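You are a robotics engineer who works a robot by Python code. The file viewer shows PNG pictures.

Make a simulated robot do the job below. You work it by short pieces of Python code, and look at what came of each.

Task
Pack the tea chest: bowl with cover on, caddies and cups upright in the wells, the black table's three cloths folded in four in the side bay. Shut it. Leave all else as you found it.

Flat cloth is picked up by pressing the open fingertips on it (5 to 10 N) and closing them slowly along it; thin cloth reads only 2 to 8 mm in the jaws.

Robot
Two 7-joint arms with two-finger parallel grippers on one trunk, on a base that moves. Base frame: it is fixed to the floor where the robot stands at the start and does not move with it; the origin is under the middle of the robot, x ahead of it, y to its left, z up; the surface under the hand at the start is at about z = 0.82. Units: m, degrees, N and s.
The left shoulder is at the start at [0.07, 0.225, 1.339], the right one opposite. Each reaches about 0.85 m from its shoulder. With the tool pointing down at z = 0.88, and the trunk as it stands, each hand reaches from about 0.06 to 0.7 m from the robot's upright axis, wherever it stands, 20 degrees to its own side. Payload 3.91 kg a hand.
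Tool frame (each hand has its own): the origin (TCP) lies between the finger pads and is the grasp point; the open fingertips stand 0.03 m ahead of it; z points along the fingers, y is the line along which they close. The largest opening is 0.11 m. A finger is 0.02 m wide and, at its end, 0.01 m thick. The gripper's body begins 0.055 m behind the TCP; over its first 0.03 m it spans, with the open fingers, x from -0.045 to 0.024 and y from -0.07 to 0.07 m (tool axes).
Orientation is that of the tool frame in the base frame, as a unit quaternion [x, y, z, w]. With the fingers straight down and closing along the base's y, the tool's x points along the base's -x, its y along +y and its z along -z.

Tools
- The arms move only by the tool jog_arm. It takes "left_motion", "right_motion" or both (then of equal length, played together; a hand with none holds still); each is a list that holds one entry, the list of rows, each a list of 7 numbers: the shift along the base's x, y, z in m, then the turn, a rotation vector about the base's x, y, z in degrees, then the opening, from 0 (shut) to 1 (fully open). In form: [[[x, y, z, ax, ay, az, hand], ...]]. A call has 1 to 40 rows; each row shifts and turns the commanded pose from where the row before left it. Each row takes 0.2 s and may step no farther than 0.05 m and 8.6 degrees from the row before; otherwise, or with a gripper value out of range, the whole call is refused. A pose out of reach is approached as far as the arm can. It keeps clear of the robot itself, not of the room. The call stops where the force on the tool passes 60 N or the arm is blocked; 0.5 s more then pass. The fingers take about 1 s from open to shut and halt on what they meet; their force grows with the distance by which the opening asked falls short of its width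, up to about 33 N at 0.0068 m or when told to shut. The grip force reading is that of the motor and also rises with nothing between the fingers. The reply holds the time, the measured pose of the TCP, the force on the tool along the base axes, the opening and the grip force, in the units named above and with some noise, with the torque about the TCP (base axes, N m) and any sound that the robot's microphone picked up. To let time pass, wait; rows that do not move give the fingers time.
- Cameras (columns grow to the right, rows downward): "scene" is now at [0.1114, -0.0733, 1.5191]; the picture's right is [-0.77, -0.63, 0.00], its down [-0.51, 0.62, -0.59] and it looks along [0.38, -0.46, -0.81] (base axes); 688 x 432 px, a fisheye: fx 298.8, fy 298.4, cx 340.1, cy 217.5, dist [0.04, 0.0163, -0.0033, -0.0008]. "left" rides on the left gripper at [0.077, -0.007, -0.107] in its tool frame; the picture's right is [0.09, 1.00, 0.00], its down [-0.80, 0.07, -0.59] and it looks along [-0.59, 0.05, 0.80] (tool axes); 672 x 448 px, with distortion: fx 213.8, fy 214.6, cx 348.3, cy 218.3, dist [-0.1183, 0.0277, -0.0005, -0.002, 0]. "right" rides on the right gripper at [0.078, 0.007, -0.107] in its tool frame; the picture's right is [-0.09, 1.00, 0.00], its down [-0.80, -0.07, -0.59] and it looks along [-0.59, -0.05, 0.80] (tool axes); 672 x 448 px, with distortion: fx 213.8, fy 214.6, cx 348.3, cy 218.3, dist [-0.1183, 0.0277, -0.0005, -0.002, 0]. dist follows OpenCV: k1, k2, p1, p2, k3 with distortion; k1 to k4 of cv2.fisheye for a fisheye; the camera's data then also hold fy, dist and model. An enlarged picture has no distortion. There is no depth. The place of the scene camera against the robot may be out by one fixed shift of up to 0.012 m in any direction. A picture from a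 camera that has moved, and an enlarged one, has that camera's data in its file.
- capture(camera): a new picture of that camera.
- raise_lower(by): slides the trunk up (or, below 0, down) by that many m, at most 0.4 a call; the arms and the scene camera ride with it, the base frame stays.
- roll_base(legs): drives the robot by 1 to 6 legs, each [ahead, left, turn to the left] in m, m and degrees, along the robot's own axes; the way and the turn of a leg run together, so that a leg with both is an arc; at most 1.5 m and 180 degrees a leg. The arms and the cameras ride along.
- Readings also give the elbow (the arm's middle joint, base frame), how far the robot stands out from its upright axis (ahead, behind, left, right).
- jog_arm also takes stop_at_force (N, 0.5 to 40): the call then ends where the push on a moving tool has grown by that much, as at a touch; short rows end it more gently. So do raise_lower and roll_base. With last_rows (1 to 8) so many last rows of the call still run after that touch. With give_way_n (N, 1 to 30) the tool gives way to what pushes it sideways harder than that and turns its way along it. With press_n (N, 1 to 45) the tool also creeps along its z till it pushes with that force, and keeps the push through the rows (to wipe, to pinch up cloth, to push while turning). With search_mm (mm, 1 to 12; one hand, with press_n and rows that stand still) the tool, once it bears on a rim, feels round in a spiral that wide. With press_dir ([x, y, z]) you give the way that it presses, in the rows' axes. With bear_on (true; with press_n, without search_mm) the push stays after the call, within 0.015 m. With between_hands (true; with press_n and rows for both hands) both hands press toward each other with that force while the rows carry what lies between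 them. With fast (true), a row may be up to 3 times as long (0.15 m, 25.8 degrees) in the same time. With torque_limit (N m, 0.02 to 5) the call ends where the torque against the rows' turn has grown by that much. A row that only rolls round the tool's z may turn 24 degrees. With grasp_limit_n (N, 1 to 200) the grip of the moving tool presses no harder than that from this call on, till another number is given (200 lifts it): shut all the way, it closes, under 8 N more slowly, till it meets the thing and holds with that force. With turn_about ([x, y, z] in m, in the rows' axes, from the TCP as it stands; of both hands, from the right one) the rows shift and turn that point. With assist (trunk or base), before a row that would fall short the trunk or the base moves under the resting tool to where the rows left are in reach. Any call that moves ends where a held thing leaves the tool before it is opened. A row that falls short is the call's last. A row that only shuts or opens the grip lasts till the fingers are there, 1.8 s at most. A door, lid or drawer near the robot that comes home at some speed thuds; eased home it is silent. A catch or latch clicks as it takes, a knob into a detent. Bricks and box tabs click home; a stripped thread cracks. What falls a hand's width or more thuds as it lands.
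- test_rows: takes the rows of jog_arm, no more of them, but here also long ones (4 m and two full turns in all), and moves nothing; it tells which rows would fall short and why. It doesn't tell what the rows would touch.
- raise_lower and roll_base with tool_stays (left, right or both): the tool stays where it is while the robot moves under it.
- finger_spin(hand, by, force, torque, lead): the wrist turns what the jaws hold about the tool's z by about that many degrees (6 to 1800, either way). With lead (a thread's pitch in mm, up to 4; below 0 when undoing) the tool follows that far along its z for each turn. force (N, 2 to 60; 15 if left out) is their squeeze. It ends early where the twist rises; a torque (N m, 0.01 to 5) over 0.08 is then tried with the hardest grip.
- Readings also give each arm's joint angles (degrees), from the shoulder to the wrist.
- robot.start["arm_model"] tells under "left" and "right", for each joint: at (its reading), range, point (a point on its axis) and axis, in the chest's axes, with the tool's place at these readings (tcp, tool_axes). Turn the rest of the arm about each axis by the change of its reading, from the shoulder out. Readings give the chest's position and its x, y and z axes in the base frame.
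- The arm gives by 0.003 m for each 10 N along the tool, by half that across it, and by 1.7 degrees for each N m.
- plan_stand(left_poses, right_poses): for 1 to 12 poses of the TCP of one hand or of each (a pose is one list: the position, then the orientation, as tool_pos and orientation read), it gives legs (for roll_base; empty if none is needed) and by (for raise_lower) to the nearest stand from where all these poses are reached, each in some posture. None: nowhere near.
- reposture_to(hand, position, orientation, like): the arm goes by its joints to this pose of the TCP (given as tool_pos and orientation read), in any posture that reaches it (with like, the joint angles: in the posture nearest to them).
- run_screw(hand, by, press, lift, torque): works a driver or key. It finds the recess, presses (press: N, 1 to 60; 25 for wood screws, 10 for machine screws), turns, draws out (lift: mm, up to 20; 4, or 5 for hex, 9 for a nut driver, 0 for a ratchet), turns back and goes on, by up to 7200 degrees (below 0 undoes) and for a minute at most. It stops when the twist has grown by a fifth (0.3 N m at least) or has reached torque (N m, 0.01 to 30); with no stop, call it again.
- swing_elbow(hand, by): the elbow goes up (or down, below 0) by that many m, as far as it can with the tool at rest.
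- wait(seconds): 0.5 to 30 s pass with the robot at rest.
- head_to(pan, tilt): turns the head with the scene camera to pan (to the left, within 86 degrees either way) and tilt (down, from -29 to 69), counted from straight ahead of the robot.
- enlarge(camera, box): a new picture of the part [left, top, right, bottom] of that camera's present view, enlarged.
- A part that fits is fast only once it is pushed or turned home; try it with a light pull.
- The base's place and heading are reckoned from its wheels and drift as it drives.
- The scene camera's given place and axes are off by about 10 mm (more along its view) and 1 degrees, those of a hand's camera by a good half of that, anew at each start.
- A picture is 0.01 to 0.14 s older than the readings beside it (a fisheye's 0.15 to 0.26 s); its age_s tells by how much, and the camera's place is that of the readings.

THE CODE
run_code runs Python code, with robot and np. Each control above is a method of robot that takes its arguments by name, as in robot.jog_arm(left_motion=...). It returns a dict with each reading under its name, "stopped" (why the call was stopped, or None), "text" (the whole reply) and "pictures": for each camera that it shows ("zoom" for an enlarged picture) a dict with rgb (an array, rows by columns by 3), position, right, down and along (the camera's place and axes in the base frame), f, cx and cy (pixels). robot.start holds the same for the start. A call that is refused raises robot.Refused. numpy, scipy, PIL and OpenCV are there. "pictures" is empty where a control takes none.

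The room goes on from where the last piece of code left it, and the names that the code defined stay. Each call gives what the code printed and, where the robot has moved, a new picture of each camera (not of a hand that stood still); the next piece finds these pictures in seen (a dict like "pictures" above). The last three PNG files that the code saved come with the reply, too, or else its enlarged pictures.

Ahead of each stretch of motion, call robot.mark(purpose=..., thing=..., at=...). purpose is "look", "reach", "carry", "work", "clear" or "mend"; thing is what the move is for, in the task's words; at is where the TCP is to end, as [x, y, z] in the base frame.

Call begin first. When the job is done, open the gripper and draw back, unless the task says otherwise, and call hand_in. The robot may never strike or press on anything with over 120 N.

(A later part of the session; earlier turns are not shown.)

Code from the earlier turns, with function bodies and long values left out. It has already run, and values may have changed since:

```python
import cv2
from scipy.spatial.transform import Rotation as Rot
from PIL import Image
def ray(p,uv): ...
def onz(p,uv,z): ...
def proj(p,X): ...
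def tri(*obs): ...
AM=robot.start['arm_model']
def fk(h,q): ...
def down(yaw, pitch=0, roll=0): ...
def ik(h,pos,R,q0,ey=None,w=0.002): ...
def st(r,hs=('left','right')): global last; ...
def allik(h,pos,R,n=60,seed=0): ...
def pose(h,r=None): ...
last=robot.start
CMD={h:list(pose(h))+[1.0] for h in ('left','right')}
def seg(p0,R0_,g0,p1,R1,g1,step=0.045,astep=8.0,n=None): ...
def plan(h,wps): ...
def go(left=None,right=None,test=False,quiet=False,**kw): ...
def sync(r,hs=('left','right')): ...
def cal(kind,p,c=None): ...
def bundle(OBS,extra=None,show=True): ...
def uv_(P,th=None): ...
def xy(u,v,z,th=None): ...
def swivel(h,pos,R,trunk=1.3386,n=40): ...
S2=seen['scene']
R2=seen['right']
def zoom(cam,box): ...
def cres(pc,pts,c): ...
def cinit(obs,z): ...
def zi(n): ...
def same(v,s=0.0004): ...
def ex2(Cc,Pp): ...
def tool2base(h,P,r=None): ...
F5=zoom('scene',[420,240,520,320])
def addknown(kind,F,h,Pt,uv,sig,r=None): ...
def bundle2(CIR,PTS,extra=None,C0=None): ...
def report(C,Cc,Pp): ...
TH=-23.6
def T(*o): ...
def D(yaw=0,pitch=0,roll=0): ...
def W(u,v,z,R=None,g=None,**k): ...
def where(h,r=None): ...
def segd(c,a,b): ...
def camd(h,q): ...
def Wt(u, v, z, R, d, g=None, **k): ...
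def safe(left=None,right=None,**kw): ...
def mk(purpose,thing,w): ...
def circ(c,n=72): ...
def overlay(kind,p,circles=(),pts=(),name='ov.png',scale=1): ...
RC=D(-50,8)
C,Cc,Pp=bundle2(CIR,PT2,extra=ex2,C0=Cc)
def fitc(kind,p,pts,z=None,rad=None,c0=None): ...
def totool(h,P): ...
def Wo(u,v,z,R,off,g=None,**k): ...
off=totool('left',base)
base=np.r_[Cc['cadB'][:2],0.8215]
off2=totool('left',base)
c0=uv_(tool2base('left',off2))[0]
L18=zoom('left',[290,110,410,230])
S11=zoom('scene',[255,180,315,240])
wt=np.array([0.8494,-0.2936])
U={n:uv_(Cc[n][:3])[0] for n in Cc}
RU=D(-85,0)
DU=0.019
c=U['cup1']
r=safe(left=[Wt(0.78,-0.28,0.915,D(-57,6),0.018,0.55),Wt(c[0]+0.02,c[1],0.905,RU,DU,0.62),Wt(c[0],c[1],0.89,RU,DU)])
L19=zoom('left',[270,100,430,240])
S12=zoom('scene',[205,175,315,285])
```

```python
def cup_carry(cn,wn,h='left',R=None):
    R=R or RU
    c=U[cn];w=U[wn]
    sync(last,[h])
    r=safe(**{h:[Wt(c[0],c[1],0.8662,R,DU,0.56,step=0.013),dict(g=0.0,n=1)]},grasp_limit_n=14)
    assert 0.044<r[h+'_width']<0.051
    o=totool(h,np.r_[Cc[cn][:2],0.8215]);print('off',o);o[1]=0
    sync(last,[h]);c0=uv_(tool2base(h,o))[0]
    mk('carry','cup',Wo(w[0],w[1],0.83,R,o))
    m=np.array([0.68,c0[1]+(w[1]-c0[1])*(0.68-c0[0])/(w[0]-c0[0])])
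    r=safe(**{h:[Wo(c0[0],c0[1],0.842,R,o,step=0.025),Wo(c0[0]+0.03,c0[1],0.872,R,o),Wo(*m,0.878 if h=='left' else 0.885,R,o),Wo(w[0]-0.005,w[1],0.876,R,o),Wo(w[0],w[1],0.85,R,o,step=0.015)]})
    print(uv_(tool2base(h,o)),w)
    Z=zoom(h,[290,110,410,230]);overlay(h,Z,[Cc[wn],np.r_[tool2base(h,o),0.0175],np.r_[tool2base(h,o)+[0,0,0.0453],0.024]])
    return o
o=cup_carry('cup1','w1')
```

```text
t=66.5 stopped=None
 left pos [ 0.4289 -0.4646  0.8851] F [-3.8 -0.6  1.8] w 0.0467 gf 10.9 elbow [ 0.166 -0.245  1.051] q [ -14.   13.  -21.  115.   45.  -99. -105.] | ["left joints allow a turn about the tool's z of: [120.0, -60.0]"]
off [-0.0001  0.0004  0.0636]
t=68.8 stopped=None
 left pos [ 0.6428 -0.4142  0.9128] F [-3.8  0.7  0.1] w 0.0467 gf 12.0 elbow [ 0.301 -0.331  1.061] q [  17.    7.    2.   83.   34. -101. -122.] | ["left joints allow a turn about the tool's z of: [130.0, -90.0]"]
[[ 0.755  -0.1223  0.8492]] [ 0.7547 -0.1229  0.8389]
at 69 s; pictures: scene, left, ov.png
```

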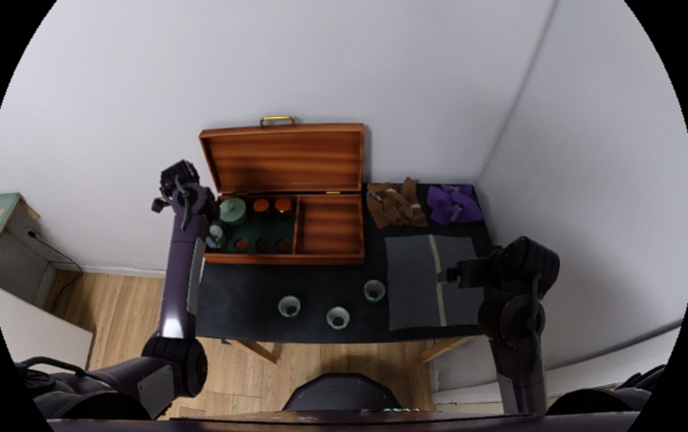

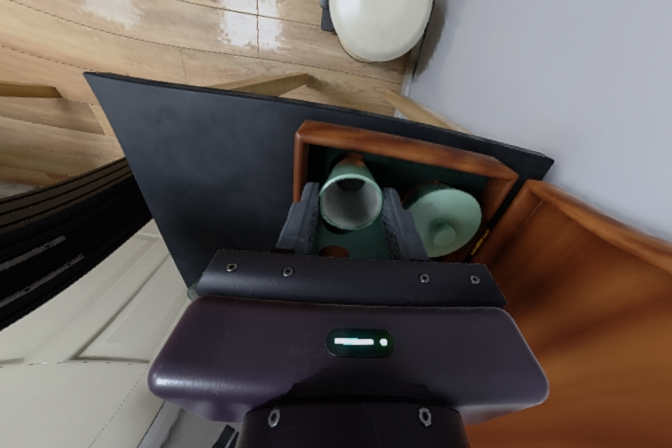

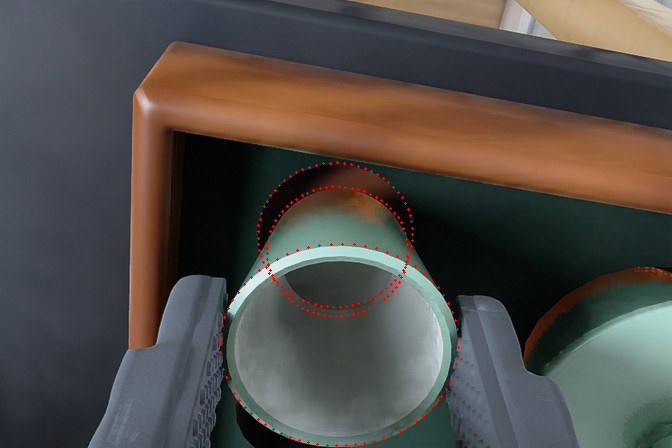

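```python
def cup_set(wn,o,h='left',R=None,d=(0,0)):
    R=R or RU
    w=U[wn][:2]+d;sync(last,[h])
    r=safe(**{h:[Wo(*w,0.843,R,o,n=1),Wo(*w,0.8255,R,o,step=0.003)]},stop_at_force=5)
    z=uv_(tool2base(h,o))[0];print('set at',z)
    assert z[2]<0.832
    mk('clear','cup',Wt(*w,0.905,R,DU))
    r=safe(**{h:[dict(g=0.50,n=1),Wt(*w,0.90,R,DU,0.52,step=0.014)]},quiet=True)
def cup_reach(cn,h='left',R=None,via=()):
    R=R or RU;c=U[cn]
    mk('reach','cup',Wt(c[0],c[1],0.8662,R,DU))
    p=uv_(tool2base(h,[0,0,DU]))[0];m=p+(c-p)*0.3
    r=safe(**{h:list(via)+[Wt(m[0],m[1],0.91,R,DU,0.58),Wt(c[0]+0.012,c[1],0.903,R,DU,0.62),Wt(c[0],c[1],0.888,R,DU)]})
    print(uv_(tool2base(h,[0,0,DU])),c)
cup_set('w1',o)
cup_reach('cup2')
o=cup_carry('cup2','w2')
```

```text
t=70.9 stopped=stopped in row 7 (left hand): the force on the tool changed by as much as was asked; the commanded pose now lies on the row's line, as far along as the tool got
 left pos [ 0.6427 -0.4147  0.8932] F [-2.4  0.2  1.8] w 0.0467 gf 11.9 elbow [ 0.297 -0.339  1.06 ] q [  16.    6.    4.   80.   33.  -98. -122.] | ["left joints allow a turn about the tool's z of: [140.0, -100.0]", "stopped in row 7 (left hand): the force on the tool changed by as much as was asked; the commanded pose now lies on the row's line, as far along as the tool got"]
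set at [ 0.7552 -0.1228  0.8296]
t=74.6 stopped=None
 left pos [ 0.4004 -0.5336  0.9077] F [-0.7  1.3  1.6] w 0.0678 gf 0.0 elbow [ 0.206 -0.252  1.049] q [  -6.   16.  -36.  115.   43. -104.  -88.] | ["left joints allow a turn about the tool's z of: [130.0, -40.0]"]
[[ 0.5805 -0.3287  0.8887]] [ 0.5811 -0.3281  0.8669]
t=76.7 stopped=None
 left pos [ 0.4013 -0.5335  0.8849] F [-1.2  0.6 -0.4] w 0.0465 gf 12.9 elbow [ 0.195 -0.258  1.047] q [  -8.   14.  -35.  112.   42. -100.  -89.] | ["left joints allow a turn about the tool's z of: [140.0, -50.0]"]
off [-0.0003 -0.0001  0.0634]
t=79.2 stopped=None
 left pos [ 0.6204 -0.4667  0.9131] F [-2.5 -0.9  0. ] w 0.0465 gf 12.9 elbow [ 0.292 -0.341  1.058] q [  16.    5.   -4.   85.   32. -102. -114.] | ["left joints allow a turn about the tool's z of: [140.0, -80.0]"]
[[ 0.7556 -0.1797  0.8497]] [ 0.7548 -0.1804  0.8386]
at 79 s; pictures: scene, left, ov.png
```

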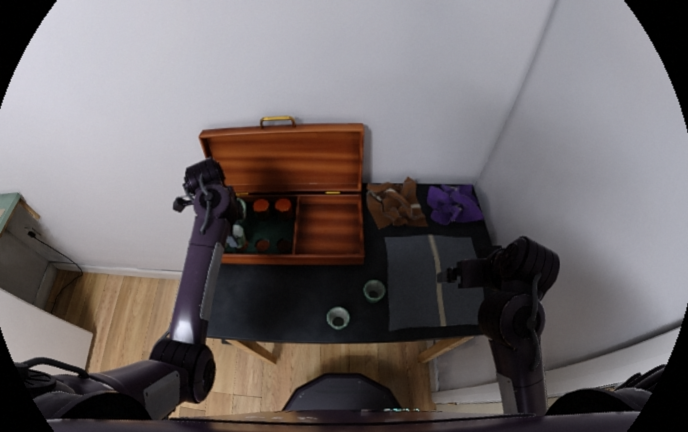

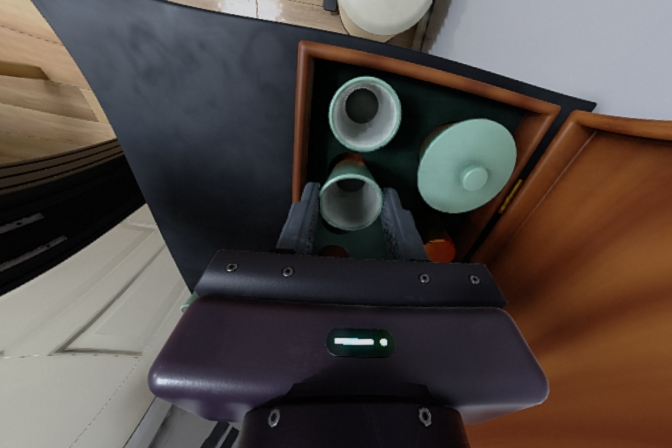

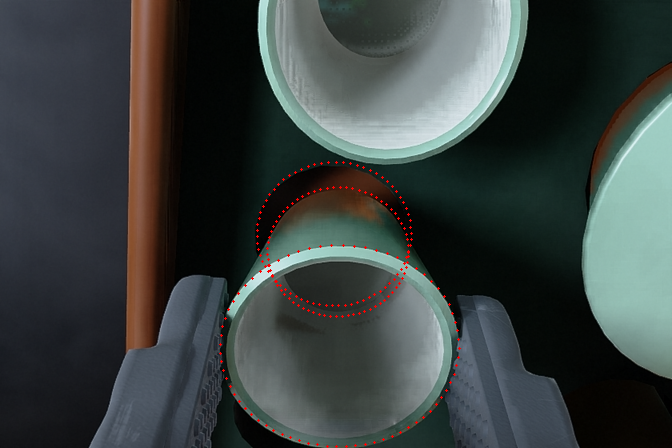

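```python
cup_set('w2',o)
for cn,wn in (('cup3','w3'),('cup4','w4')):
    c=U[cn];w=U[wn]
    go(left=[Wt(0.70,-0.27,0.91,RU,DU),Wt(c[0]+0.012,c[1],0.903,RU,DU),Wt(c[0],c[1],0.888,RU,DU),Wt(c[0],c[1],0.8662,RU,DU,step=0.013),Wt(c[0],c[1],0.887,RU,DU),Wt(c[0]+0.03,c[1],0.917,RU,DU),Wt(w[0],w[1],0.921,RU,DU),Wt(w[0],w[1],0.873,RU,DU)],test=True)
```

```text
t=81.3 stopped=stopped in row 7 (left hand): the force on the tool changed by as much as was asked; the commanded pose now lies on the row's line, as far along as the tool got
 left pos [ 0.6196 -0.4673  0.8925] F [-1.8  0.1  1. ] w 0.0462 gf 12.7 elbow [ 0.286 -0.348  1.057] q [  15.    4.   -3.   82.   32.  -98. -114.] | ["left joints allow a turn about the tool's z of: [140.0, -90.0]", "stopped in row 7 (left hand): the force on the tool changed by as much as was asked; the commanded pose now lies on the row's line, as far along as the tool got"]
set at [ 0.7551 -0.1806  0.8291]
21 rows: every row is in reach
22 rows: left hand would fall short: row 14 (row 14: the arm would meet the robot's body; short by 0.015 m and 0.0 degrees; another posture of the arm reaches the last pose; with assist the robot looks for a place from which the rows are in reach)
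at 83 s; pictures: scene, left
```

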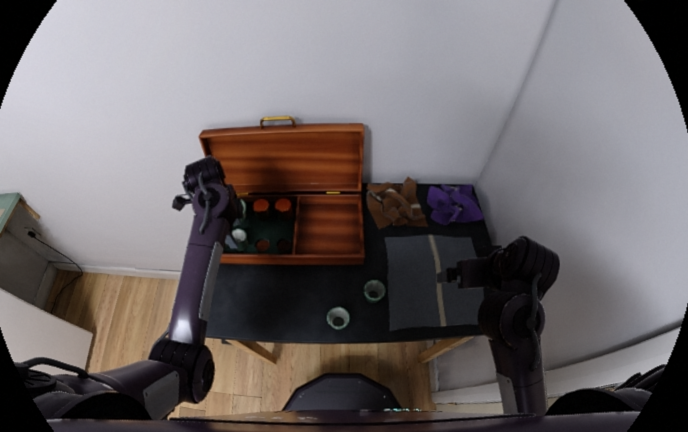

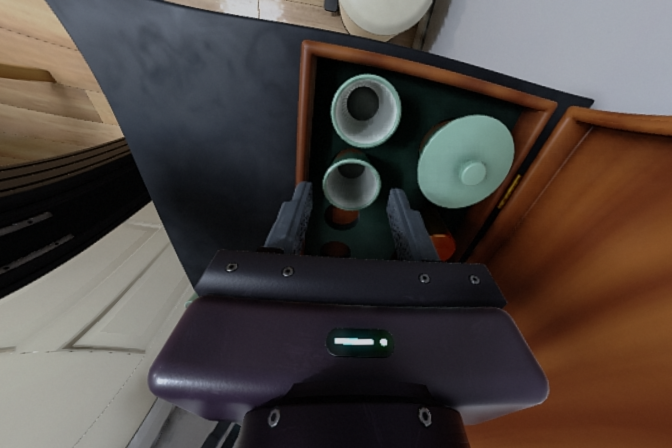

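```python
cup_reach('cup3')
o=cup_carry('cup3','w3')
```

```text
t=85.3 stopped=None
 left pos [ 0.3328 -0.6235  0.907 ] F [-2.7 -0.1 -1.3] w 0.0683 gf 0.3 elbow [ 0.235 -0.295  1.045] q [   3.   12.  -56.  109.   40. -104.  -68.] | ["left joints allow a turn about the tool's z of: [150.0, -20.0]"]
[[ 0.5546 -0.438   0.888 ]] [ 0.5556 -0.4371  0.8668]
t=87.8 stopped=None
 left pos [ 0.3351 -0.6228  0.8854] F [-1.3  1.   1. ] w 0.0462 gf 11.8 elbow [ 0.219 -0.297  1.043] q [   0.   10.  -53.  106.   40. -100.  -70.] | ["left joints allow a turn about the tool's z of: [160.0, -30.0]"]
off [-0.0005 -0.0007  0.0639]
t=91.0 stopped=None
 left pos [ 0.5966 -0.5196  0.9137] F [-0.7  0.7 -1. ] w 0.0462 gf 11.5 elbow [ 0.287 -0.353  1.057] q [  16.    3.  -11.   86.   31. -102. -105.] | ["left joints allow a turn about the tool's z of: [150.0, -70.0]"]
[[ 0.7548 -0.238   0.8498]] [ 0.7546 -0.2386  0.8386]
at 91 s; pictures: scene, left, ov.png
```

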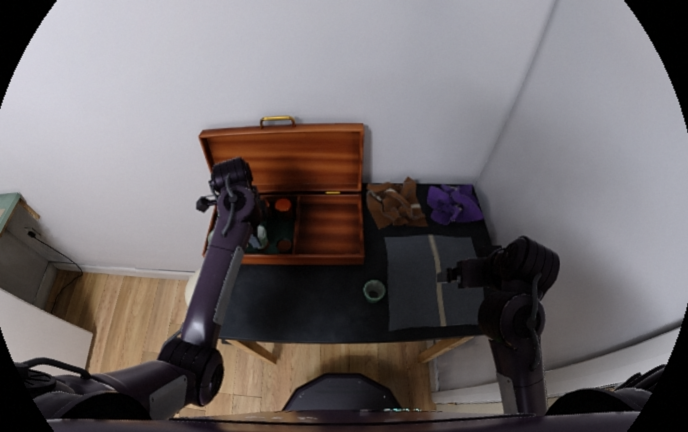

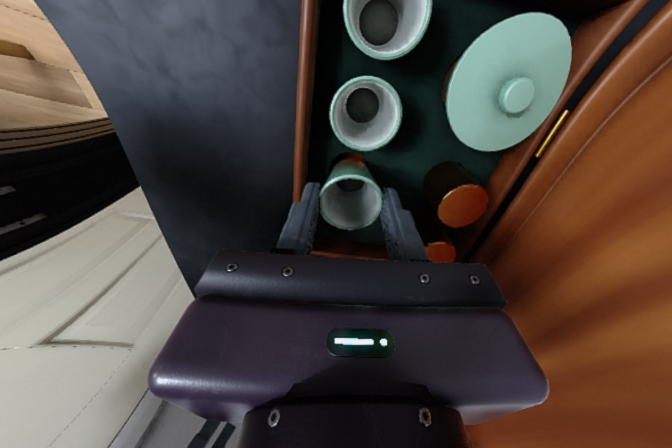

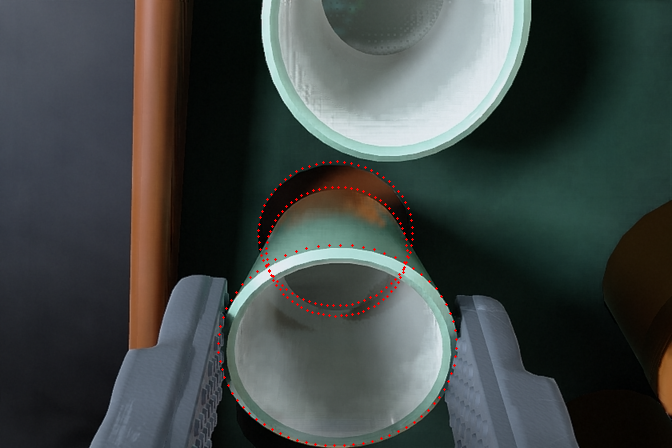

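```python
cup_set('w3',o)
c=U['cup4'];w=U['w4']
go(left=[Wt(0.71,-0.32,0.91,RU,DU),Wt(c[0]+0.012,c[1]+0.03,0.90,RU,DU),Wt(c[0],c[1],0.885,RU,DU),Wt(c[0],c[1],0.8662,RU,DU,step=0.013),Wt(c[0],c[1],0.882,RU,DU),Wt(c[0]+0.02,c[1]+0.06,0.917,RU,DU),Wt(w[0],w[1],0.921,RU,DU),Wt(w[0],w[1],0.873,RU,DU)],test=True)
```

```text
t=93.2 stopped=stopped in row 7 (left hand): the force on the tool changed by as much as was asked; the commanded pose now lies on the row's line, as far along as the tool got
 left pos [ 0.5958 -0.5208  0.8933] F [-0.7 -0.5  0.3] w 0.0462 gf 11.4 elbow [ 0.281 -0.359  1.056] q [  15.    2.  -10.   83.   30.  -99. -106.] | ["left joints allow a turn about the tool's z of: [150.0, -80.0]", "stopped in row 7 (left hand): the force on the tool changed by as much as was asked; the commanded pose now lies on the row's line, as far along as the tool got"]
set at [ 0.7545 -0.2395  0.8294]
21 rows: every row is in reach
at 95 s; pictures: scene, left
```

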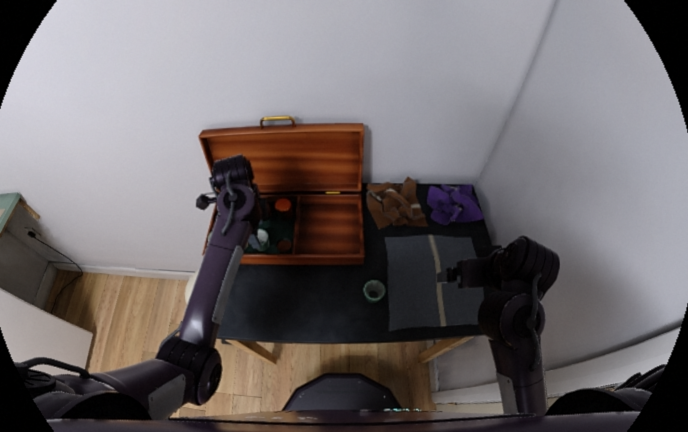

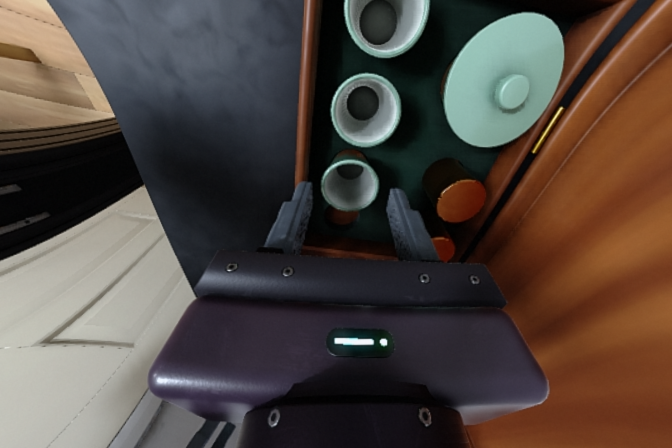

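```python
mk('reach','cup',Wt(c[0],c[1],0.8662,RU,DU))
r=safe(left=[Wt(0.71,-0.32,0.91,RU,DU,0.58),Wt(c[0]+0.012,c[1]+0.03,0.90,RU,DU,0.62),Wt(c[0],c[1]+0.001,0.886,RU,DU)])
L20=zoom('left',[270,100,430,240]);overlay('left',L20,[Cc['cup4']],name='a.png')
sync(last,['left'])
r=safe(left=[Wt(c[0],c[1],0.8662,RU,DU,0.56,step=0.013),dict(g=0.0,n=1)],grasp_limit_n=14)
assert 0.044<r['left_width']<0.051
o=totool('left',np.r_[Cc['cup4'][:2],0.8215]);print('off',o);o[1]=0
sync(last,['left']);c0=uv_(tool2base('left',o))[0]
mk('carry','cup',Wo(w[0],w[1],0.83,RU,o))
r=safe(left=[Wo(c0[0],c0[1],0.838,RU,o),Wo(c0[0]+0.02,c0[1]+0.06,0.873,RU,o),Wo(0.69,-0.39,0.878,RU,o),Wo(w[0]-0.003,w[1]-0.008,0.876,RU,o),Wo(w[0],w[1],0.85,RU,o,step=0.015)])
print(uv_(tool2base('left',o)),w)
Z=zoom('left',[290,110,410,230]);overlay('left',Z,[Cc['w4'],np.r_[tool2base('left',o),0.0175],np.r_[tool2base('left',o)+[0,0,0.0453],0.024]])
```

```text
t=97.3 stopped=None
 left pos [ 0.3589 -0.7239  0.9053] F [-0.7 -0.6 -1.3] w 0.0673 gf 0.1 elbow [ 0.245 -0.397  1.054] q [  13.   -5.  -54.   87.   39. -102.  -69.] | ["left joints allow a turn about the tool's z of: [90.0, -30.0]"]
t=99.6 stopped=None
 left pos [ 0.3583 -0.725   0.885 ] F [-0.5 -0.9  1.1] w 0.0460 gf 12.4 elbow [ 0.236 -0.399  1.053] q [ 12.  -6. -53.  84.  38. -98. -70.] | ["left joints allow a turn about the tool's z of: [100.0, -10.0]"]
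off [0.0002 0.0003 0.0635]
t=102.1 stopped=None
 left pos [ 0.5736 -0.5738  0.913 ] F [-2.1  0.5  0.4] w 0.0460 gf 13.0 elbow [ 0.287 -0.37   1.06 ] q [  17.    1.  -18.   84.   31. -102.  -98.] | ["left joints allow a turn about the tool's z of: [140.0, -60.0]"]
[[ 0.7554 -0.2962  0.8495]] [ 0.7547 -0.2967  0.8386]
at 102 s; pictures: scene, left, a.png, ov.png
```

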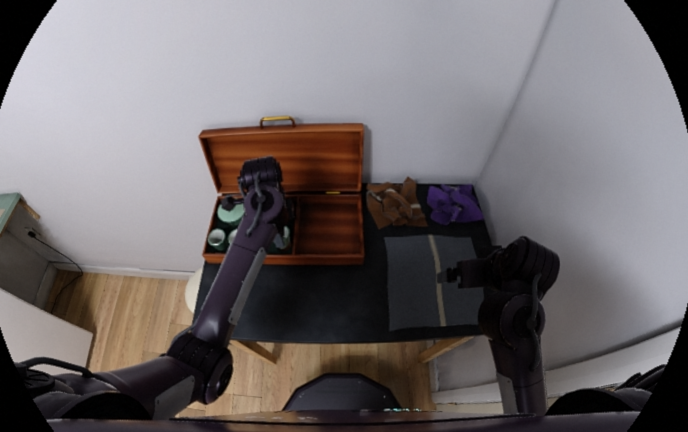

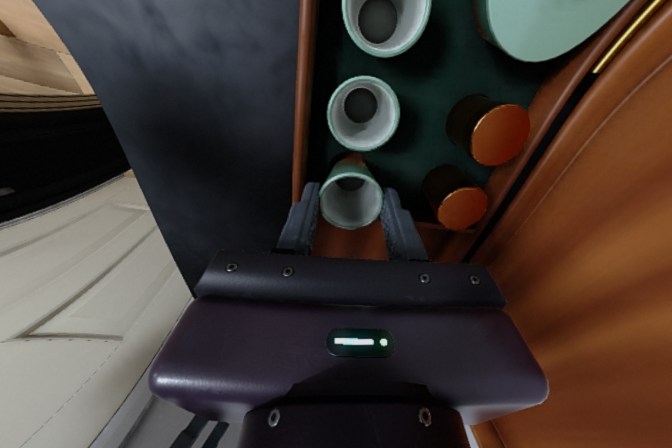

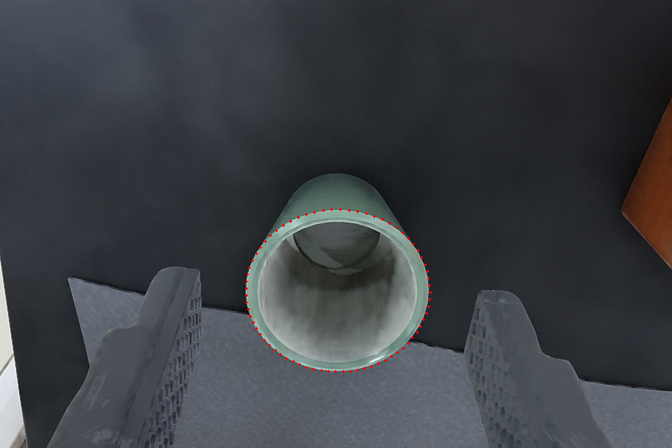

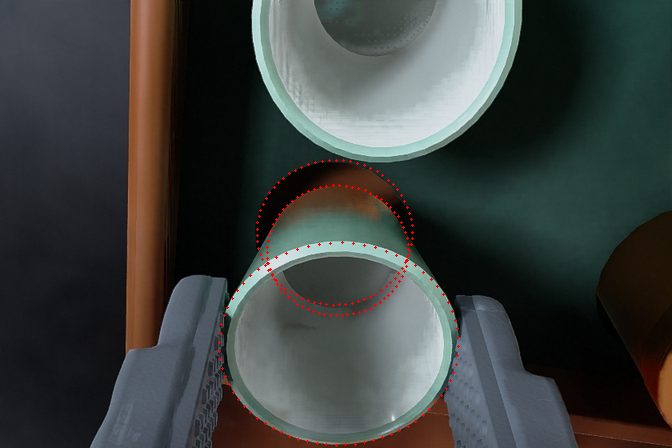

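```python
cup_set('w4',o)
K1=zoom('scene',[360,165,490,240])
K2=zoom('scene',[365,172,435,235])
K3=zoom('right',[262,165,452,255])
```

```text
t=104.3 stopped=stopped in row 7 (left hand): the force on the tool changed by as much as was asked; the commanded pose now lies on the row's line, as far along as the tool got
 left pos [ 0.5729 -0.5739  0.8932] F [-2.7  0.9 -1. ] w 0.0460 gf 12.5 elbow [ 0.281 -0.374  1.058] q [ 16.  -0. -16.  81.  30. -98. -99.] | ["left joints allow a turn about the tool's z of: [160.0, -70.0]", "stopped in row 7 (left hand): the force on the tool changed by as much as was asked; the commanded pose now lies on the row's line, as far along as the tool got"]
set at [ 0.7546 -0.2964  0.8297]
at 106 s; pictures: scene, left, 233_zoom.png, 234_zoom.png, 235_zoom.png
```

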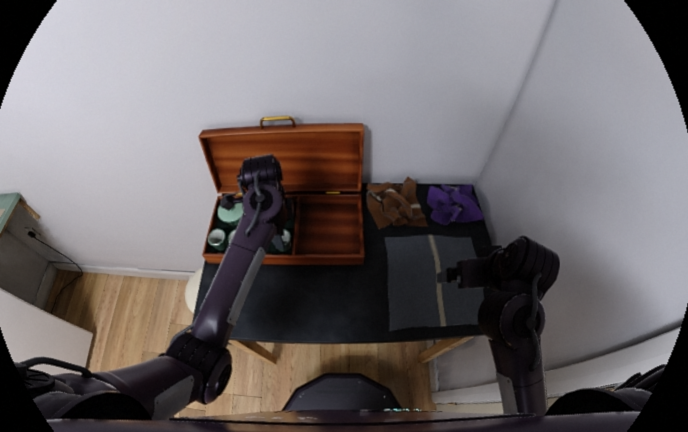

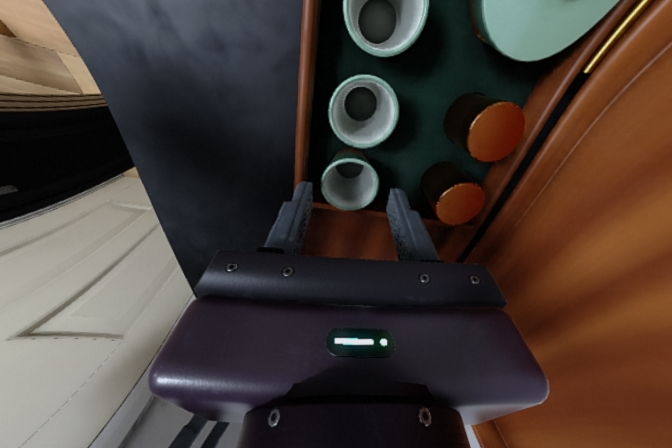

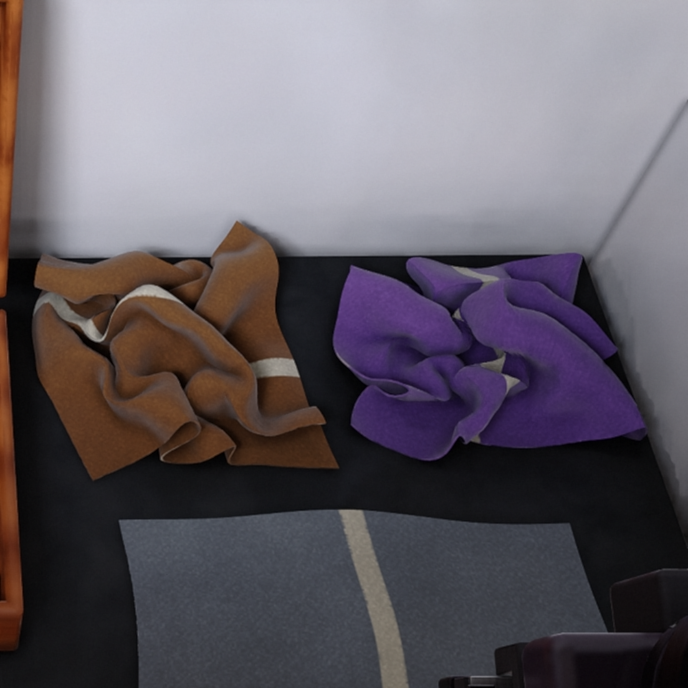

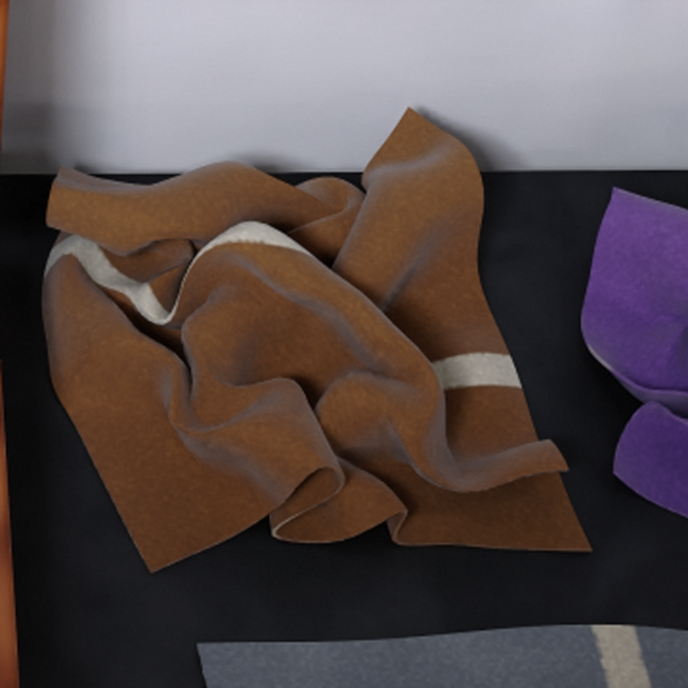

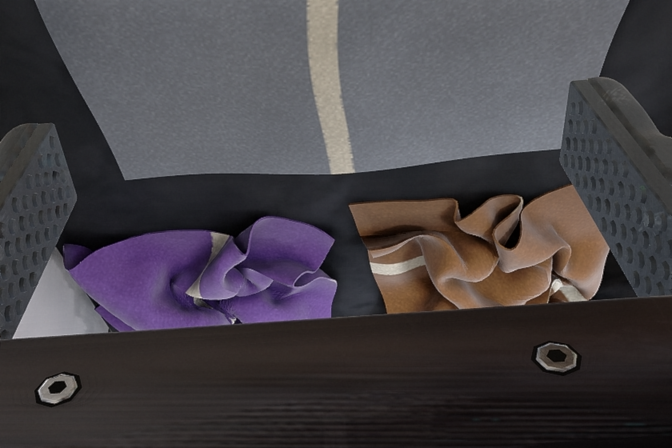

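```python
k1=cal('scene',K1);f5=cal('scene',F5);r2=cal('right',R2)
print('grey BL,BR',uv_(onz(k1,[(119,520),(570,523)],0.8225)))
print('grey by right cam FR,FL,BR',uv_(onz(r2,[(235,38),(484,16),(296,196)],0.8225)))
print('table BR, corner',uv_(onz(k1,[(583,256),(687,515)],0.8215)),uv_(onz(r2,[(162,24)],0.8215)))
print('wall corner dir',uv_(ray(k1,[(590,260),(686,100)])),uv_(k1['position']))
print('brown',uv_(onz(k1,[(93,479),(339,469)],0.8225)),uv_(onz(k1,[(237,220),(42,255)],0.85)))
print('purple',uv_(onz(k1,[(350,266),(581,255),(647,432),(352,425),(430,461)],0.835)))
S13=zoom('scene',[400,320,688,432])
print('wall foot',uv_(onz(cal('scene',S2),[(432,362),(434,385),(437,410)],0)))
def armcost(h,poses,stand,tz,q0):
    su,sv,sh=stand;out=[];q=np.array(q0,float)
    Rb=Rot.from_euler('z',TH+sh,degrees=True);o=xy(su,sv,tz)
    for p,R in poses:
        q,e,P=ik(h,Rb.inv().apply(p-o),Rb.inv()*R,q,0.25 if h=='left' else -0.25)
        col=min(np.hypot(*(P[3]+(P[5]-P[3])*t)[:2]) for t in np.linspace(0,1,8))
        Pw=uv_(Rb.apply(P)+o)
        out.append((round(e,3),float(min(camd(h,q))),round(col,2),round(Pw[1:,1].min(),2),q.round(0).astype(int).tolist()))
    return out
def tip(u,v,z,R): return (xy(u,v,z)-R.apply([0,0,0.03]),R)
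for stand,tz in (((0.234,-0.445,0),1.339),((0.20,-0.53,-10),1.30),((0.20,-0.52,-20),1.30),((0.18,-0.55,-10),1.26)):
    print(stand,tz)
    for h,v in (('left',-0.58),('right',-0.785)):
        for o in armcost(h,[tip(0.772,v,0.822,D(0,0)),tip(0.66,v,0.93,D(0,30)),tip(0.54,v,0.835,D(0,55))],stand,tz,[0,5,0,90,0,-90,0]): print('  ',h,*o)
```

```text
grey BL,BR [[ 0.7835 -0.5618  0.8225]
 [ 0.7792 -0.8107  0.8225]]
grey by right cam FR,FL,BR [[ 0.5282 -0.8023  0.8225]
 [ 0.5329 -0.5561  0.8225]
 [ 0.7749 -0.8095  0.8225]]
table BR, corner [[ 0.9725 -0.8709  0.8215]
 [ 0.7843 -0.8775  0.8215]] [[ 0.5089 -0.8665  0.8215]]
wall corner dir [[ 0.5824 -0.4314 -0.689 ]
 [ 0.6383 -0.4725 -0.6078]] [[ 0.3859 -0.4423  1.5116]]
brown [[ 0.8103 -0.5495  0.8225]
 [ 0.8156 -0.6894  0.8225]] [[ 0.9793 -0.6488  0.85  ]
 [ 0.9524 -0.5273  0.85  ]]
purple [[ 0.9545 -0.7176  0.835 ]
 [ 0.9618 -0.8615  0.835 ]
 [ 0.8308 -0.8633  0.835 ]
 [ 0.8372 -0.6975  0.835 ]
 [ 0.8126 -0.7366  0.835 ]]
wall foot [[ 0.5343 -0.8932  0.    ]
 [ 0.4185 -0.8922  0.    ]
 [ 0.2944 -0.8966  0.    ]]
(0.234, -0.445, 0) 1.339
   left 0.013 0.114 0.29 -0.56 [45, -22, -34, 27, -30, -69, 67]
   left 0.0 0.112 0.27 -0.58 [30, 0, -74, 91, 0, -91, 73]
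   left 0.0 0.114 0.17 -0.58 [46, -11, -127, 82, -7, -96, 132]
   right 0.0 0.079 0.31 -0.79 [21, 5, 12, 68, 6, -89, -19]
   right 0.003 0.114 0.17 -0.79 [8, -22, 29, 117, 83, -82, -118]
   right 0.002 0.114 0.34 -0.79 [64, -13, 146, 112, 27, -99, -171]
(0.2, -0.53, -10) 1.3
   left 0.0 0.114 0.39 -0.58 [59, 0, -54, 32, -76, -45, 116]
   left 0.0 0.114 0.28 -0.58 [14, 6, -35, 108, -60, -99, 104]
   left 0.0 0.114 0.17 -0.58 [38, 13, -101, 100, -62, -109, 171]
   right 0.0 0.114 0.4 -0.85 [54, 6, -28, 30, -70, -62, 70]
   right 0.0 0.113 0.27 -0.85 [5, 4, 5, 112, -83, -79, 71]
   right 0.0 0.113 0.24 -0.79 [-47, 5, 0, 120, -7, -19, 2]
(0.2, -0.52, -20) 1.3
   left 0.0 0.114 0.37 -0.58 [41, 5, -15, 49, -83, -76, 111]
   left 0.0 0.114 0.27 -0.58 [6, 6, -23, 114, -68, -104, 109]
   left 0.0 0.114 0.17 -0.58 [32, 20, -95, 103, -60, -114, 170]
   right 0.0 0.105 0.36 -0.83 [55, -8, -18, 22, -39, -73, 34]
   right 0.0 0.113 0.29 -0.85 [12, 6, -8, 105, -75, -76, 67]
   right 0.0 0.113 0.23 -0.79 [-38, 6, -4, 117, -13, -23, -1]
(0.18, -0.55, -10) 1.26
   left 0.0 0.114 0.42 -0.58 [73, 4, -84, 37, -79, -14, 131]
   left 0.015 0.114 0.38 -0.56 [72, 28, -85, 109, -83, -44, 171]
   left 0.0 0.114 0.18 -0.58 [30, 19, -86, 108, -76, -114, 170]
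   right 0.0 0.114 0.4 -0.85 [60, 3, -25, 25, -72, -66, 72]
   right 0.0 0.081 0.28 -0.82 [7, 7, -24, 116, 54, -91, -39]
   right 0.0 0.113 0.23 -0.79 [-45, 6, -5, 127, -2, -26, 0]
at 106 s; pictures: 237_zoom.png
```

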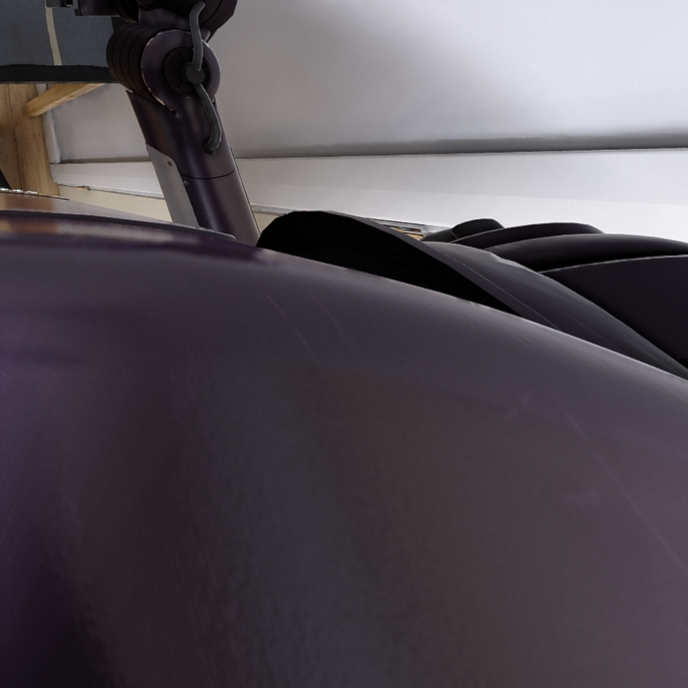

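```python
def jac(h,q):
    m=AM[h];R=np.eye(3);t=np.zeros(3);P=[];A=[]
    for i in range(7):
        a=np.array(m['axis'][i]);a=a/np.linalg.norm(a);p=np.array(m['point'][i])
        P.append(R@p+t);A.append(R@a)
        Ri=cv2.Rodrigues(a*np.radians(q[i]-m['at'][i]))[0]
        t=R@(p-Ri@p)+t;R=R@Ri
    x=R@np.array(m['tcp'])+t;P=np.array(P);A=np.array(A)
    return x,R@np.array(m['tool_axes']).T,P,np.vstack([np.cross(A,x-P).T,A.T])
def chest():
    return np.array(last['chest position']),np.array(last['chest axes']).T
def sim(h,wps,q=None,ch=None,start=None,show=True):
    o,Rb=ch or chest();q=np.array(last[h+'_joint angles'] if q is None else q,float);lo,hi=np.array(AM[h]['range']).T
    p,R=start or CMD[h][:2];worst=[9,9,0]
    for w in wps:
        p1=np.array(w.get('p',p));R1=w.get('R',R);rv=(R1*R.inv()).as_rotvec()
        n=max(1,int(np.ceil(max(np.linalg.norm(p1-p)/0.015,np.linalg.norm(rv)/0.06))))
        for i in range(1,n+1):
            pt=Rb.T@(p+(p1-p)*i/n-o);Rt=Rb.T@(Rot.from_rotvec(rv*i/n)*R).as_matrix()
            for it in range(6):
                x,Rq,P,J=jac(h,q);e=np.r_[pt-x,0.3*cv2.Rodrigues(Rt@Rq.T)[0].ravel()];J[3:]*=0.3
                if np.linalg.norm(e)<3e-4: break
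                dq=np.degrees(J.T@np.linalg.solve(J@J.T+1e-5*np.eye(6),e))
                sat=((q+dq>hi-1)|(q+dq<lo+1))
                if sat.any():
                    J[:,sat]=0;dq=np.degrees(J.T@np.linalg.solve(J@J.T+1e-4*np.eye(6),e))
                q=np.clip(q+np.clip(dq,-8,8),lo+1,hi-1)
            x,Rq,P,J=jac(h,q)
            pts=np.vstack([P[3],P[4],P[5],x+Rq@[0.088,0,-0.115],x+Rq@[0,0.04,-0.08],x+Rq@[0,-0.04,-0.08]]);rad=np.array([0.06,0.055,0.055,0.03,0.03,0.03])
            Pw=uv_(pts@Rb.T+o);wall=(Pw[:,1]-rad+0.885).min()
            worst=[min(worst[0],wall),min(worst[1],min(camd(h,q))),max(worst[2],np.linalg.norm(pt-x))]
        if show: print('  ',h,uv_(p1)[0].round(3),q.round(0).astype(int).tolist(),'wall %.3f cam %.3f err %.3f'%(wall,min(camd(h,q)),np.linalg.norm(pt-x)),'elb',P[3].round(2))
        p,R=p1,R1
    if show: print('   worst wall %.3f cam %.3f err %.3f'%tuple(worst))
    return q,worst
def Tp(u,v,z,R,g=None,**k): return Wt(u,v,z,R,0.03,g,**k)
sync(last)
Lw=[Tp(0.70,-0.40,0.91,D(-90)),Tp(0.656,-0.585,0.86,D(-90)),Tp(0.656,-0.585,0.823,D(-90)),Tp(0.66,-0.55,0.90,D(-90)),Tp(0.68,-0.45,0.95,D(-90))]
Rw=[Tp(0.65,-0.76,0.90,D(-30,10)),Tp(0.654,-0.78,0.86,D(-90)),Tp(0.654,-0.78,0.823,D(-90)),Tp(0.66,-0.745,0.90,D(-90)),Tp(0.68,-0.645,0.95,D(-90))]
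sim('left',Lw);sim('right',Rw)
go(left=Lw,test=True);go(right=Rw,test=True);
```

```text
left [ 0.7  -0.4   0.94] [16, 0, -35, 92, 32, -107, -87] wall 0.430 cam 0.109 err 0.000 elb [ 0.16  0.22 -0.28]
   left [ 0.656 -0.585  0.89 ] [20, -20, -48, 64, 35, -93, -73] wall 0.245 cam 0.108 err 0.000 elb [ 0.17  0.11 -0.26]
   left [ 0.656 -0.585  0.853] [18, -22, -45, 58, 29, -86, -70] wall 0.245 cam 0.109 err 0.000 elb [ 0.17  0.1  -0.25]
   left [ 0.66 -0.55  0.93] [20, -13, -49, 77, 32, -102, -71] wall 0.280 cam 0.102 err 0.000 elb [ 0.18  0.14 -0.27]
   left [ 0.68 -0.45  0.98] [19, -2, -42, 94, 31, -113, -78] wall 0.380 cam 0.101 err 0.000 elb [ 0.18  0.21 -0.28]
   worst wall 0.245 cam 0.101 err 0.000
   right [ 0.645 -0.757  0.93 ] [-7, 11, -3, 112, 43, -97, -8] wall 0.070 cam 0.065 err 0.000 elb [ 0.05 -0.28 -0.29]
   right [ 0.654 -0.78   0.89 ] [3, 12, -3, 95, 62, -104, 31] wall 0.050 cam 0.075 err 0.000 elb [ 0.1  -0.28 -0.29]
   right [ 0.654 -0.78   0.853] [4, 5, 3, 89, 62, -95, 25] wall 0.050 cam 0.080 err 0.000 elb [ 0.11 -0.25 -0.3 ]
   right [ 0.66  -0.745  0.93 ] [5, 20, -14, 101, 63, -113, 41] wall 0.060 cam 0.077 err 0.000 elb [ 0.11 -0.32 -0.28]
   right [ 0.68  -0.645  0.98 ] [5, 5, -10, 109, 15, -114, 85] wall 0.133 cam 0.109 err 0.000 elb [ 0.11 -0.25 -0.29]
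   worst wall 0.050 cam 0.065 err 0.000
14 rows: left hand would fall short: row 6, 7, 8, 9, 12, 13, 14 (row 6: the arm would meet the robot's body; short by 0.026 m and 0.0 degrees; another posture of the arm reaches the last pose; with assist the robot looks for a place from which the rows are in reach)
18 rows: every row is in reach
at 106 s; pictures: scene
```

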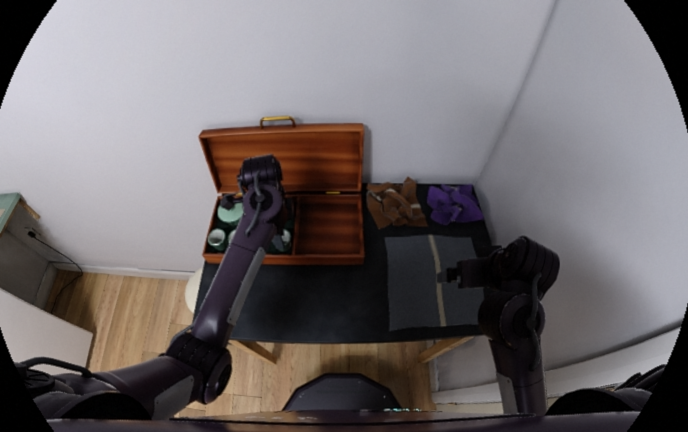

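```python
def standch(su,sv,sh,tz): return xy(su,sv,tz),Rot.from_euler('z',TH+sh,degrees=True).as_matrix()
def simstand(h,wps,stand,show=True,q=None):
    ch=standch(*stand);q=np.array(last[h+'_joint angles'] if q is None else q);x,Rq,P=fk(h,q)
    return sim(h,wps,q=q,ch=ch,start=(ch[1]@x+ch[0],Rot.from_matrix(ch[1]@Rq)),show=show)
for stand in ((0.234,-0.50,-12,1.339),(0.22,-0.50,-20,1.339),(0.25,-0.51,-25,1.38)):
    print(stand)
    Lw=[Tp(0.656,-0.585,0.86,D(-90)),Tp(0.656,-0.585,0.823,D(-90)),Tp(0.68,-0.55,0.95,D(-90)),Tp(0.54,-0.5,0.83,D(-90)),Tp(0.815,-0.56,0.823,D(-45,15))]
    Rw=[Tp(0.654,-0.78,0.86,D(-90)),Tp(0.654,-0.78,0.823,D(-90)),Tp(0.68,-0.745,0.95,D(-90)),Tp(0.54,-0.695,0.83,D(-90)),Tp(0.82,-0.68,0.823,D(0,15)),Tp(0.93,-0.72,0.84,D(0,35))]
    simstand('left',Lw,stand);simstand('right',Rw,stand)
```

```text
(0.234, -0.5, -12, 1.339)
   left [ 0.656 -0.585  0.89 ] [12, -3, -42, 86, 40, -100, -76] wall 0.245 cam 0.106 err 0.000 elb [ 0.15  0.2  -0.29]
   left [ 0.656 -0.585  0.853] [10, -6, -39, 81, 39, -93, -78] wall 0.245 cam 0.110 err 0.000 elb [ 0.13  0.18 -0.29]
   left [ 0.68 -0.55  0.98] [15, 1, -34, 100, 22, -114, -65] wall 0.280 cam 0.089 err 0.000 elb [ 0.16  0.22 -0.29]
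   left [ 0.54 -0.5   0.86] [-12, 13, -42, 111, 27, -94, -61] wall 0.330 cam 0.101 err 0.000 elb [ 0.02  0.28 -0.29]
   left [ 0.81  -0.555  0.852] [20, -18, -5, 65, 28, -71, -52] wall 0.287 cam 0.109 err 0.000 elb [ 0.18  0.14 -0.26]
   worst wall 0.245 cam 0.089 err 0.000
   right [ 0.654 -0.78   0.89 ] [11, 6, -22, 89, 55, -102, 44] wall 0.050 cam 0.089 err 0.000 elb [ 0.14 -0.25 -0.29]
   right [ 0.654 -0.78   0.853] [9, 0, -16, 83, 53, -94, 40] wall 0.050 cam 0.093 err 0.000 elb [ 0.13 -0.22 -0.29]
   right [ 0.68  -0.745  0.98 ] [16, 6, -22, 98, 31, -114, 70] wall 0.048 cam 0.101 err 0.000 elb [ 0.17 -0.25 -0.28]
   right [ 0.54  -0.695  0.86 ] [-12, 10, -29, 109, 37, -95, 72] wall 0.061 cam 0.111 err 0.000 elb [ 0.02 -0.27 -0.29]
   right [ 0.812 -0.68   0.852] [28, -4, -20, 58, -10, -70, 18] wall 0.090 cam 0.103 err 0.000 elb [ 0.22 -0.19 -0.25]
   right [ 0.913 -0.72   0.865] [40, -4, -21, 38, -7, -42, 15] wall 0.077 cam 0.113 err 0.000 elb [ 0.27 -0.2  -0.22]
   worst wall 0.009 cam 0.067 err 0.000
(0.22, -0.5, -20, 1.339)
   left [ 0.656 -0.585  0.89 ] [10, 2, -36, 91, 42, -101, -76] wall 0.245 cam 0.106 err 0.000 elb [ 0.13  0.23 -0.29]
   left [ 0.656 -0.585  0.853] [7, -2, -32, 85, 41, -94, -79] wall 0.245 cam 0.110 err 0.000 elb [ 0.12  0.21 -0.29]
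   left [ 0.68 -0.55  0.98] [9, 1, -22, 105, 12, -114, -60] wall 0.280 cam 0.084 err 0.000 elb [ 0.13  0.23 -0.29]
   left [ 0.54 -0.5   0.86] [-19, 12, -30, 115, 15, -93, -53] wall 0.330 cam 0.096 err 0.000 elb [-0.01  0.28 -0.29]
   left [ 0.81  -0.555  0.852] [17, -12, 1, 72, 21, -74, -45] wall 0.287 cam 0.105 err 0.000 elb [ 0.17  0.17 -0.27]
   worst wall 0.245 cam 0.084 err 0.000
   right [ 0.654 -0.78   0.89 ] [18, -2, -26, 78, 51, -99, 45] wall 0.050 cam 0.092 err 0.000 elb [ 0.18 -0.21 -0.28]
   right [ 0.654 -0.78   0.853] [17, -6, -20, 72, 49, -90, 43] wall 0.050 cam 0.097 err 0.000 elb [ 0.17 -0.18 -0.28]
   right [ 0.68  -0.745  0.98 ] [27, 1, -34, 85, 43, -113, 60] wall 0.048 cam 0.094 err 0.000 elb [ 0.22 -0.22 -0.26]
   right [ 0.54  -0.695  0.86 ] [-1, 7, -41, 100, 51, -97, 60] wall 0.066 cam 0.104 err 0.000 elb [ 0.08 -0.25 -0.3 ]
   right [ 0.812 -0.68   0.852] [38, -15, -22, 38, -3, -64, 10] wall 0.106 cam 0.106 err 0.000 elb [ 0.26 -0.14 -0.21]
   right [ 0.913 -0.72   0.865] [52, -16, -15, 15, -1, -33, 3] wall 0.095 cam 0.113 err 0.017 elb [ 0.3  -0.13 -0.16]
   worst wall -0.022 cam 0.067 err 0.017
(0.25, -0.51, -25, 1.38)
   left [ 0.656 -0.585  0.89 ] [0, 4, -31, 95, 45, -94, -78] wall 0.245 cam 0.109 err 0.000 elb [ 0.08  0.24 -0.3 ]
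   left [ 0.656 -0.585  0.853] [-2, -1, -27, 88, 42, -87, -81] wall 0.245 cam 0.112 err 0.000 elb [ 0.07  0.21 -0.3 ]
   left [ 0.68 -0.55  0.98] [4, 14, -32, 109, 44, -111, -76] wall 0.280 cam 0.096 err 0.000 elb [ 0.11  0.29 -0.29]
   left [ 0.54 -0.5   0.86] [-26, 10, -32, 112, 50, -82, -81] wall 0.330 cam 0.113 err 0.000 elb [-0.05  0.27 -0.28]
   left [ 0.81  -0.555  0.852] [13, -20, 14, 75, 36, -66, -68] wall 0.287 cam 0.113 err 0.000 elb [ 0.15  0.13 -0.27]
   worst wall 0.245 cam 0.096 err 0.000
   right [ 0.654 -0.78   0.89 ] [14, -7, -26, 74, 50, -90, 43] wall 0.050 cam 0.097 err 0.000 elb [ 0.16 -0.18 -0.28]
   right [ 0.654 -0.78   0.853] [13, -11, -20, 68, 46, -82, 42] wall 0.050 cam 0.103 err 0.000 elb [ 0.15 -0.16 -0.28]
   right [ 0.68  -0.745  0.98 ] [24, -2, -41, 80, 55, -108, 51] wall 0.048 cam 0.090 err 0.000 elb [ 0.2  -0.2  -0.26]
   right [ 0.54  -0.695  0.86 ] [-4, 0, -42, 92, 61, -87, 46] wall 0.099 cam 0.102 err 0.000 elb [ 0.06 -0.21 -0.3 ]
   right [ 0.812 -0.68   0.852] [38, -20, -26, 29, 0, -56, 7] wall 0.107 cam 0.110 err 0.000 elb [ 0.25 -0.11 -0.21]
   right [ 0.913 -0.72   0.865] [49, -21, -17, 11, 2, -27, 0] wall 0.094 cam 0.113 err 0.027 elb [ 0.29 -0.11 -0.17]
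   worst wall -0.047 cam 0.069 err 0.027
at 106 s; pictures: none, as the robot has not moved
```

```python
mk('reach','grey cloth',Tp(0.656,-0.585,0.823,D(-90)))
r=robot.roll_base(legs=[[0.015,-0.045,-11.5]],tool_stays='right');st(r);sync(r)
print(r['robot x, y, heading'],uv_(r['chest position']),where('left'),where('right'))
r=robot.raise_lower(by=0.04);st(r);sync(r)
print(uv_(r['chest position']),where('left'),where('right'),r['stands out'])
```

```text
t=107.7 stopped=None
 left pos [ 0.5586 -0.6502  0.9182] F [-1.8  0.5 -0.6] w 0.0580 gf 0.0 elbow [ 0.295 -0.417  1.059] q [  17.    1.  -18.   85.   30. -102.  -97.]
 right pos [ 0.2596 -0.8757  1.0001] F [ 0.  -0.8  0.2] w 0.1100 gf 0.0 elbow [-0.125 -0.78   1.06 ] q [-19.  16. -18. 136.  33. -94. -15.] | ['cut short: leg 1']
[0.0272, -0.5253, -30.1] [[ 0.241  -0.4677  1.3405]] [ 0.7722 -0.3722  0.9182] [ 0.5885 -0.6985  1.0001]
t=108.8 stopped=None
 left pos [ 0.5589 -0.6509  0.9577] F [-1.1  0.9 -0.8] w 0.0580 gf 0.1 elbow [ 0.295 -0.417  1.099] q [  17.    1.  -18.   85.   30. -102.  -97.]
 right pos [ 0.2598 -0.8761  1.0396] F [ 0.9 -0.7  0.7] w 0.1100 gf 0.2 elbow [-0.125 -0.779  1.1  ] q [-19.  15. -18. 136.  33. -94. -15.] | []
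[[ 0.2416 -0.4684  1.3807]] [ 0.7727 -0.3727  0.9577] [ 0.5888 -0.6988  1.0396] [0.58, 0.26, 0.28, 0.36]
at 109 s; pictures: scene, right, left
```

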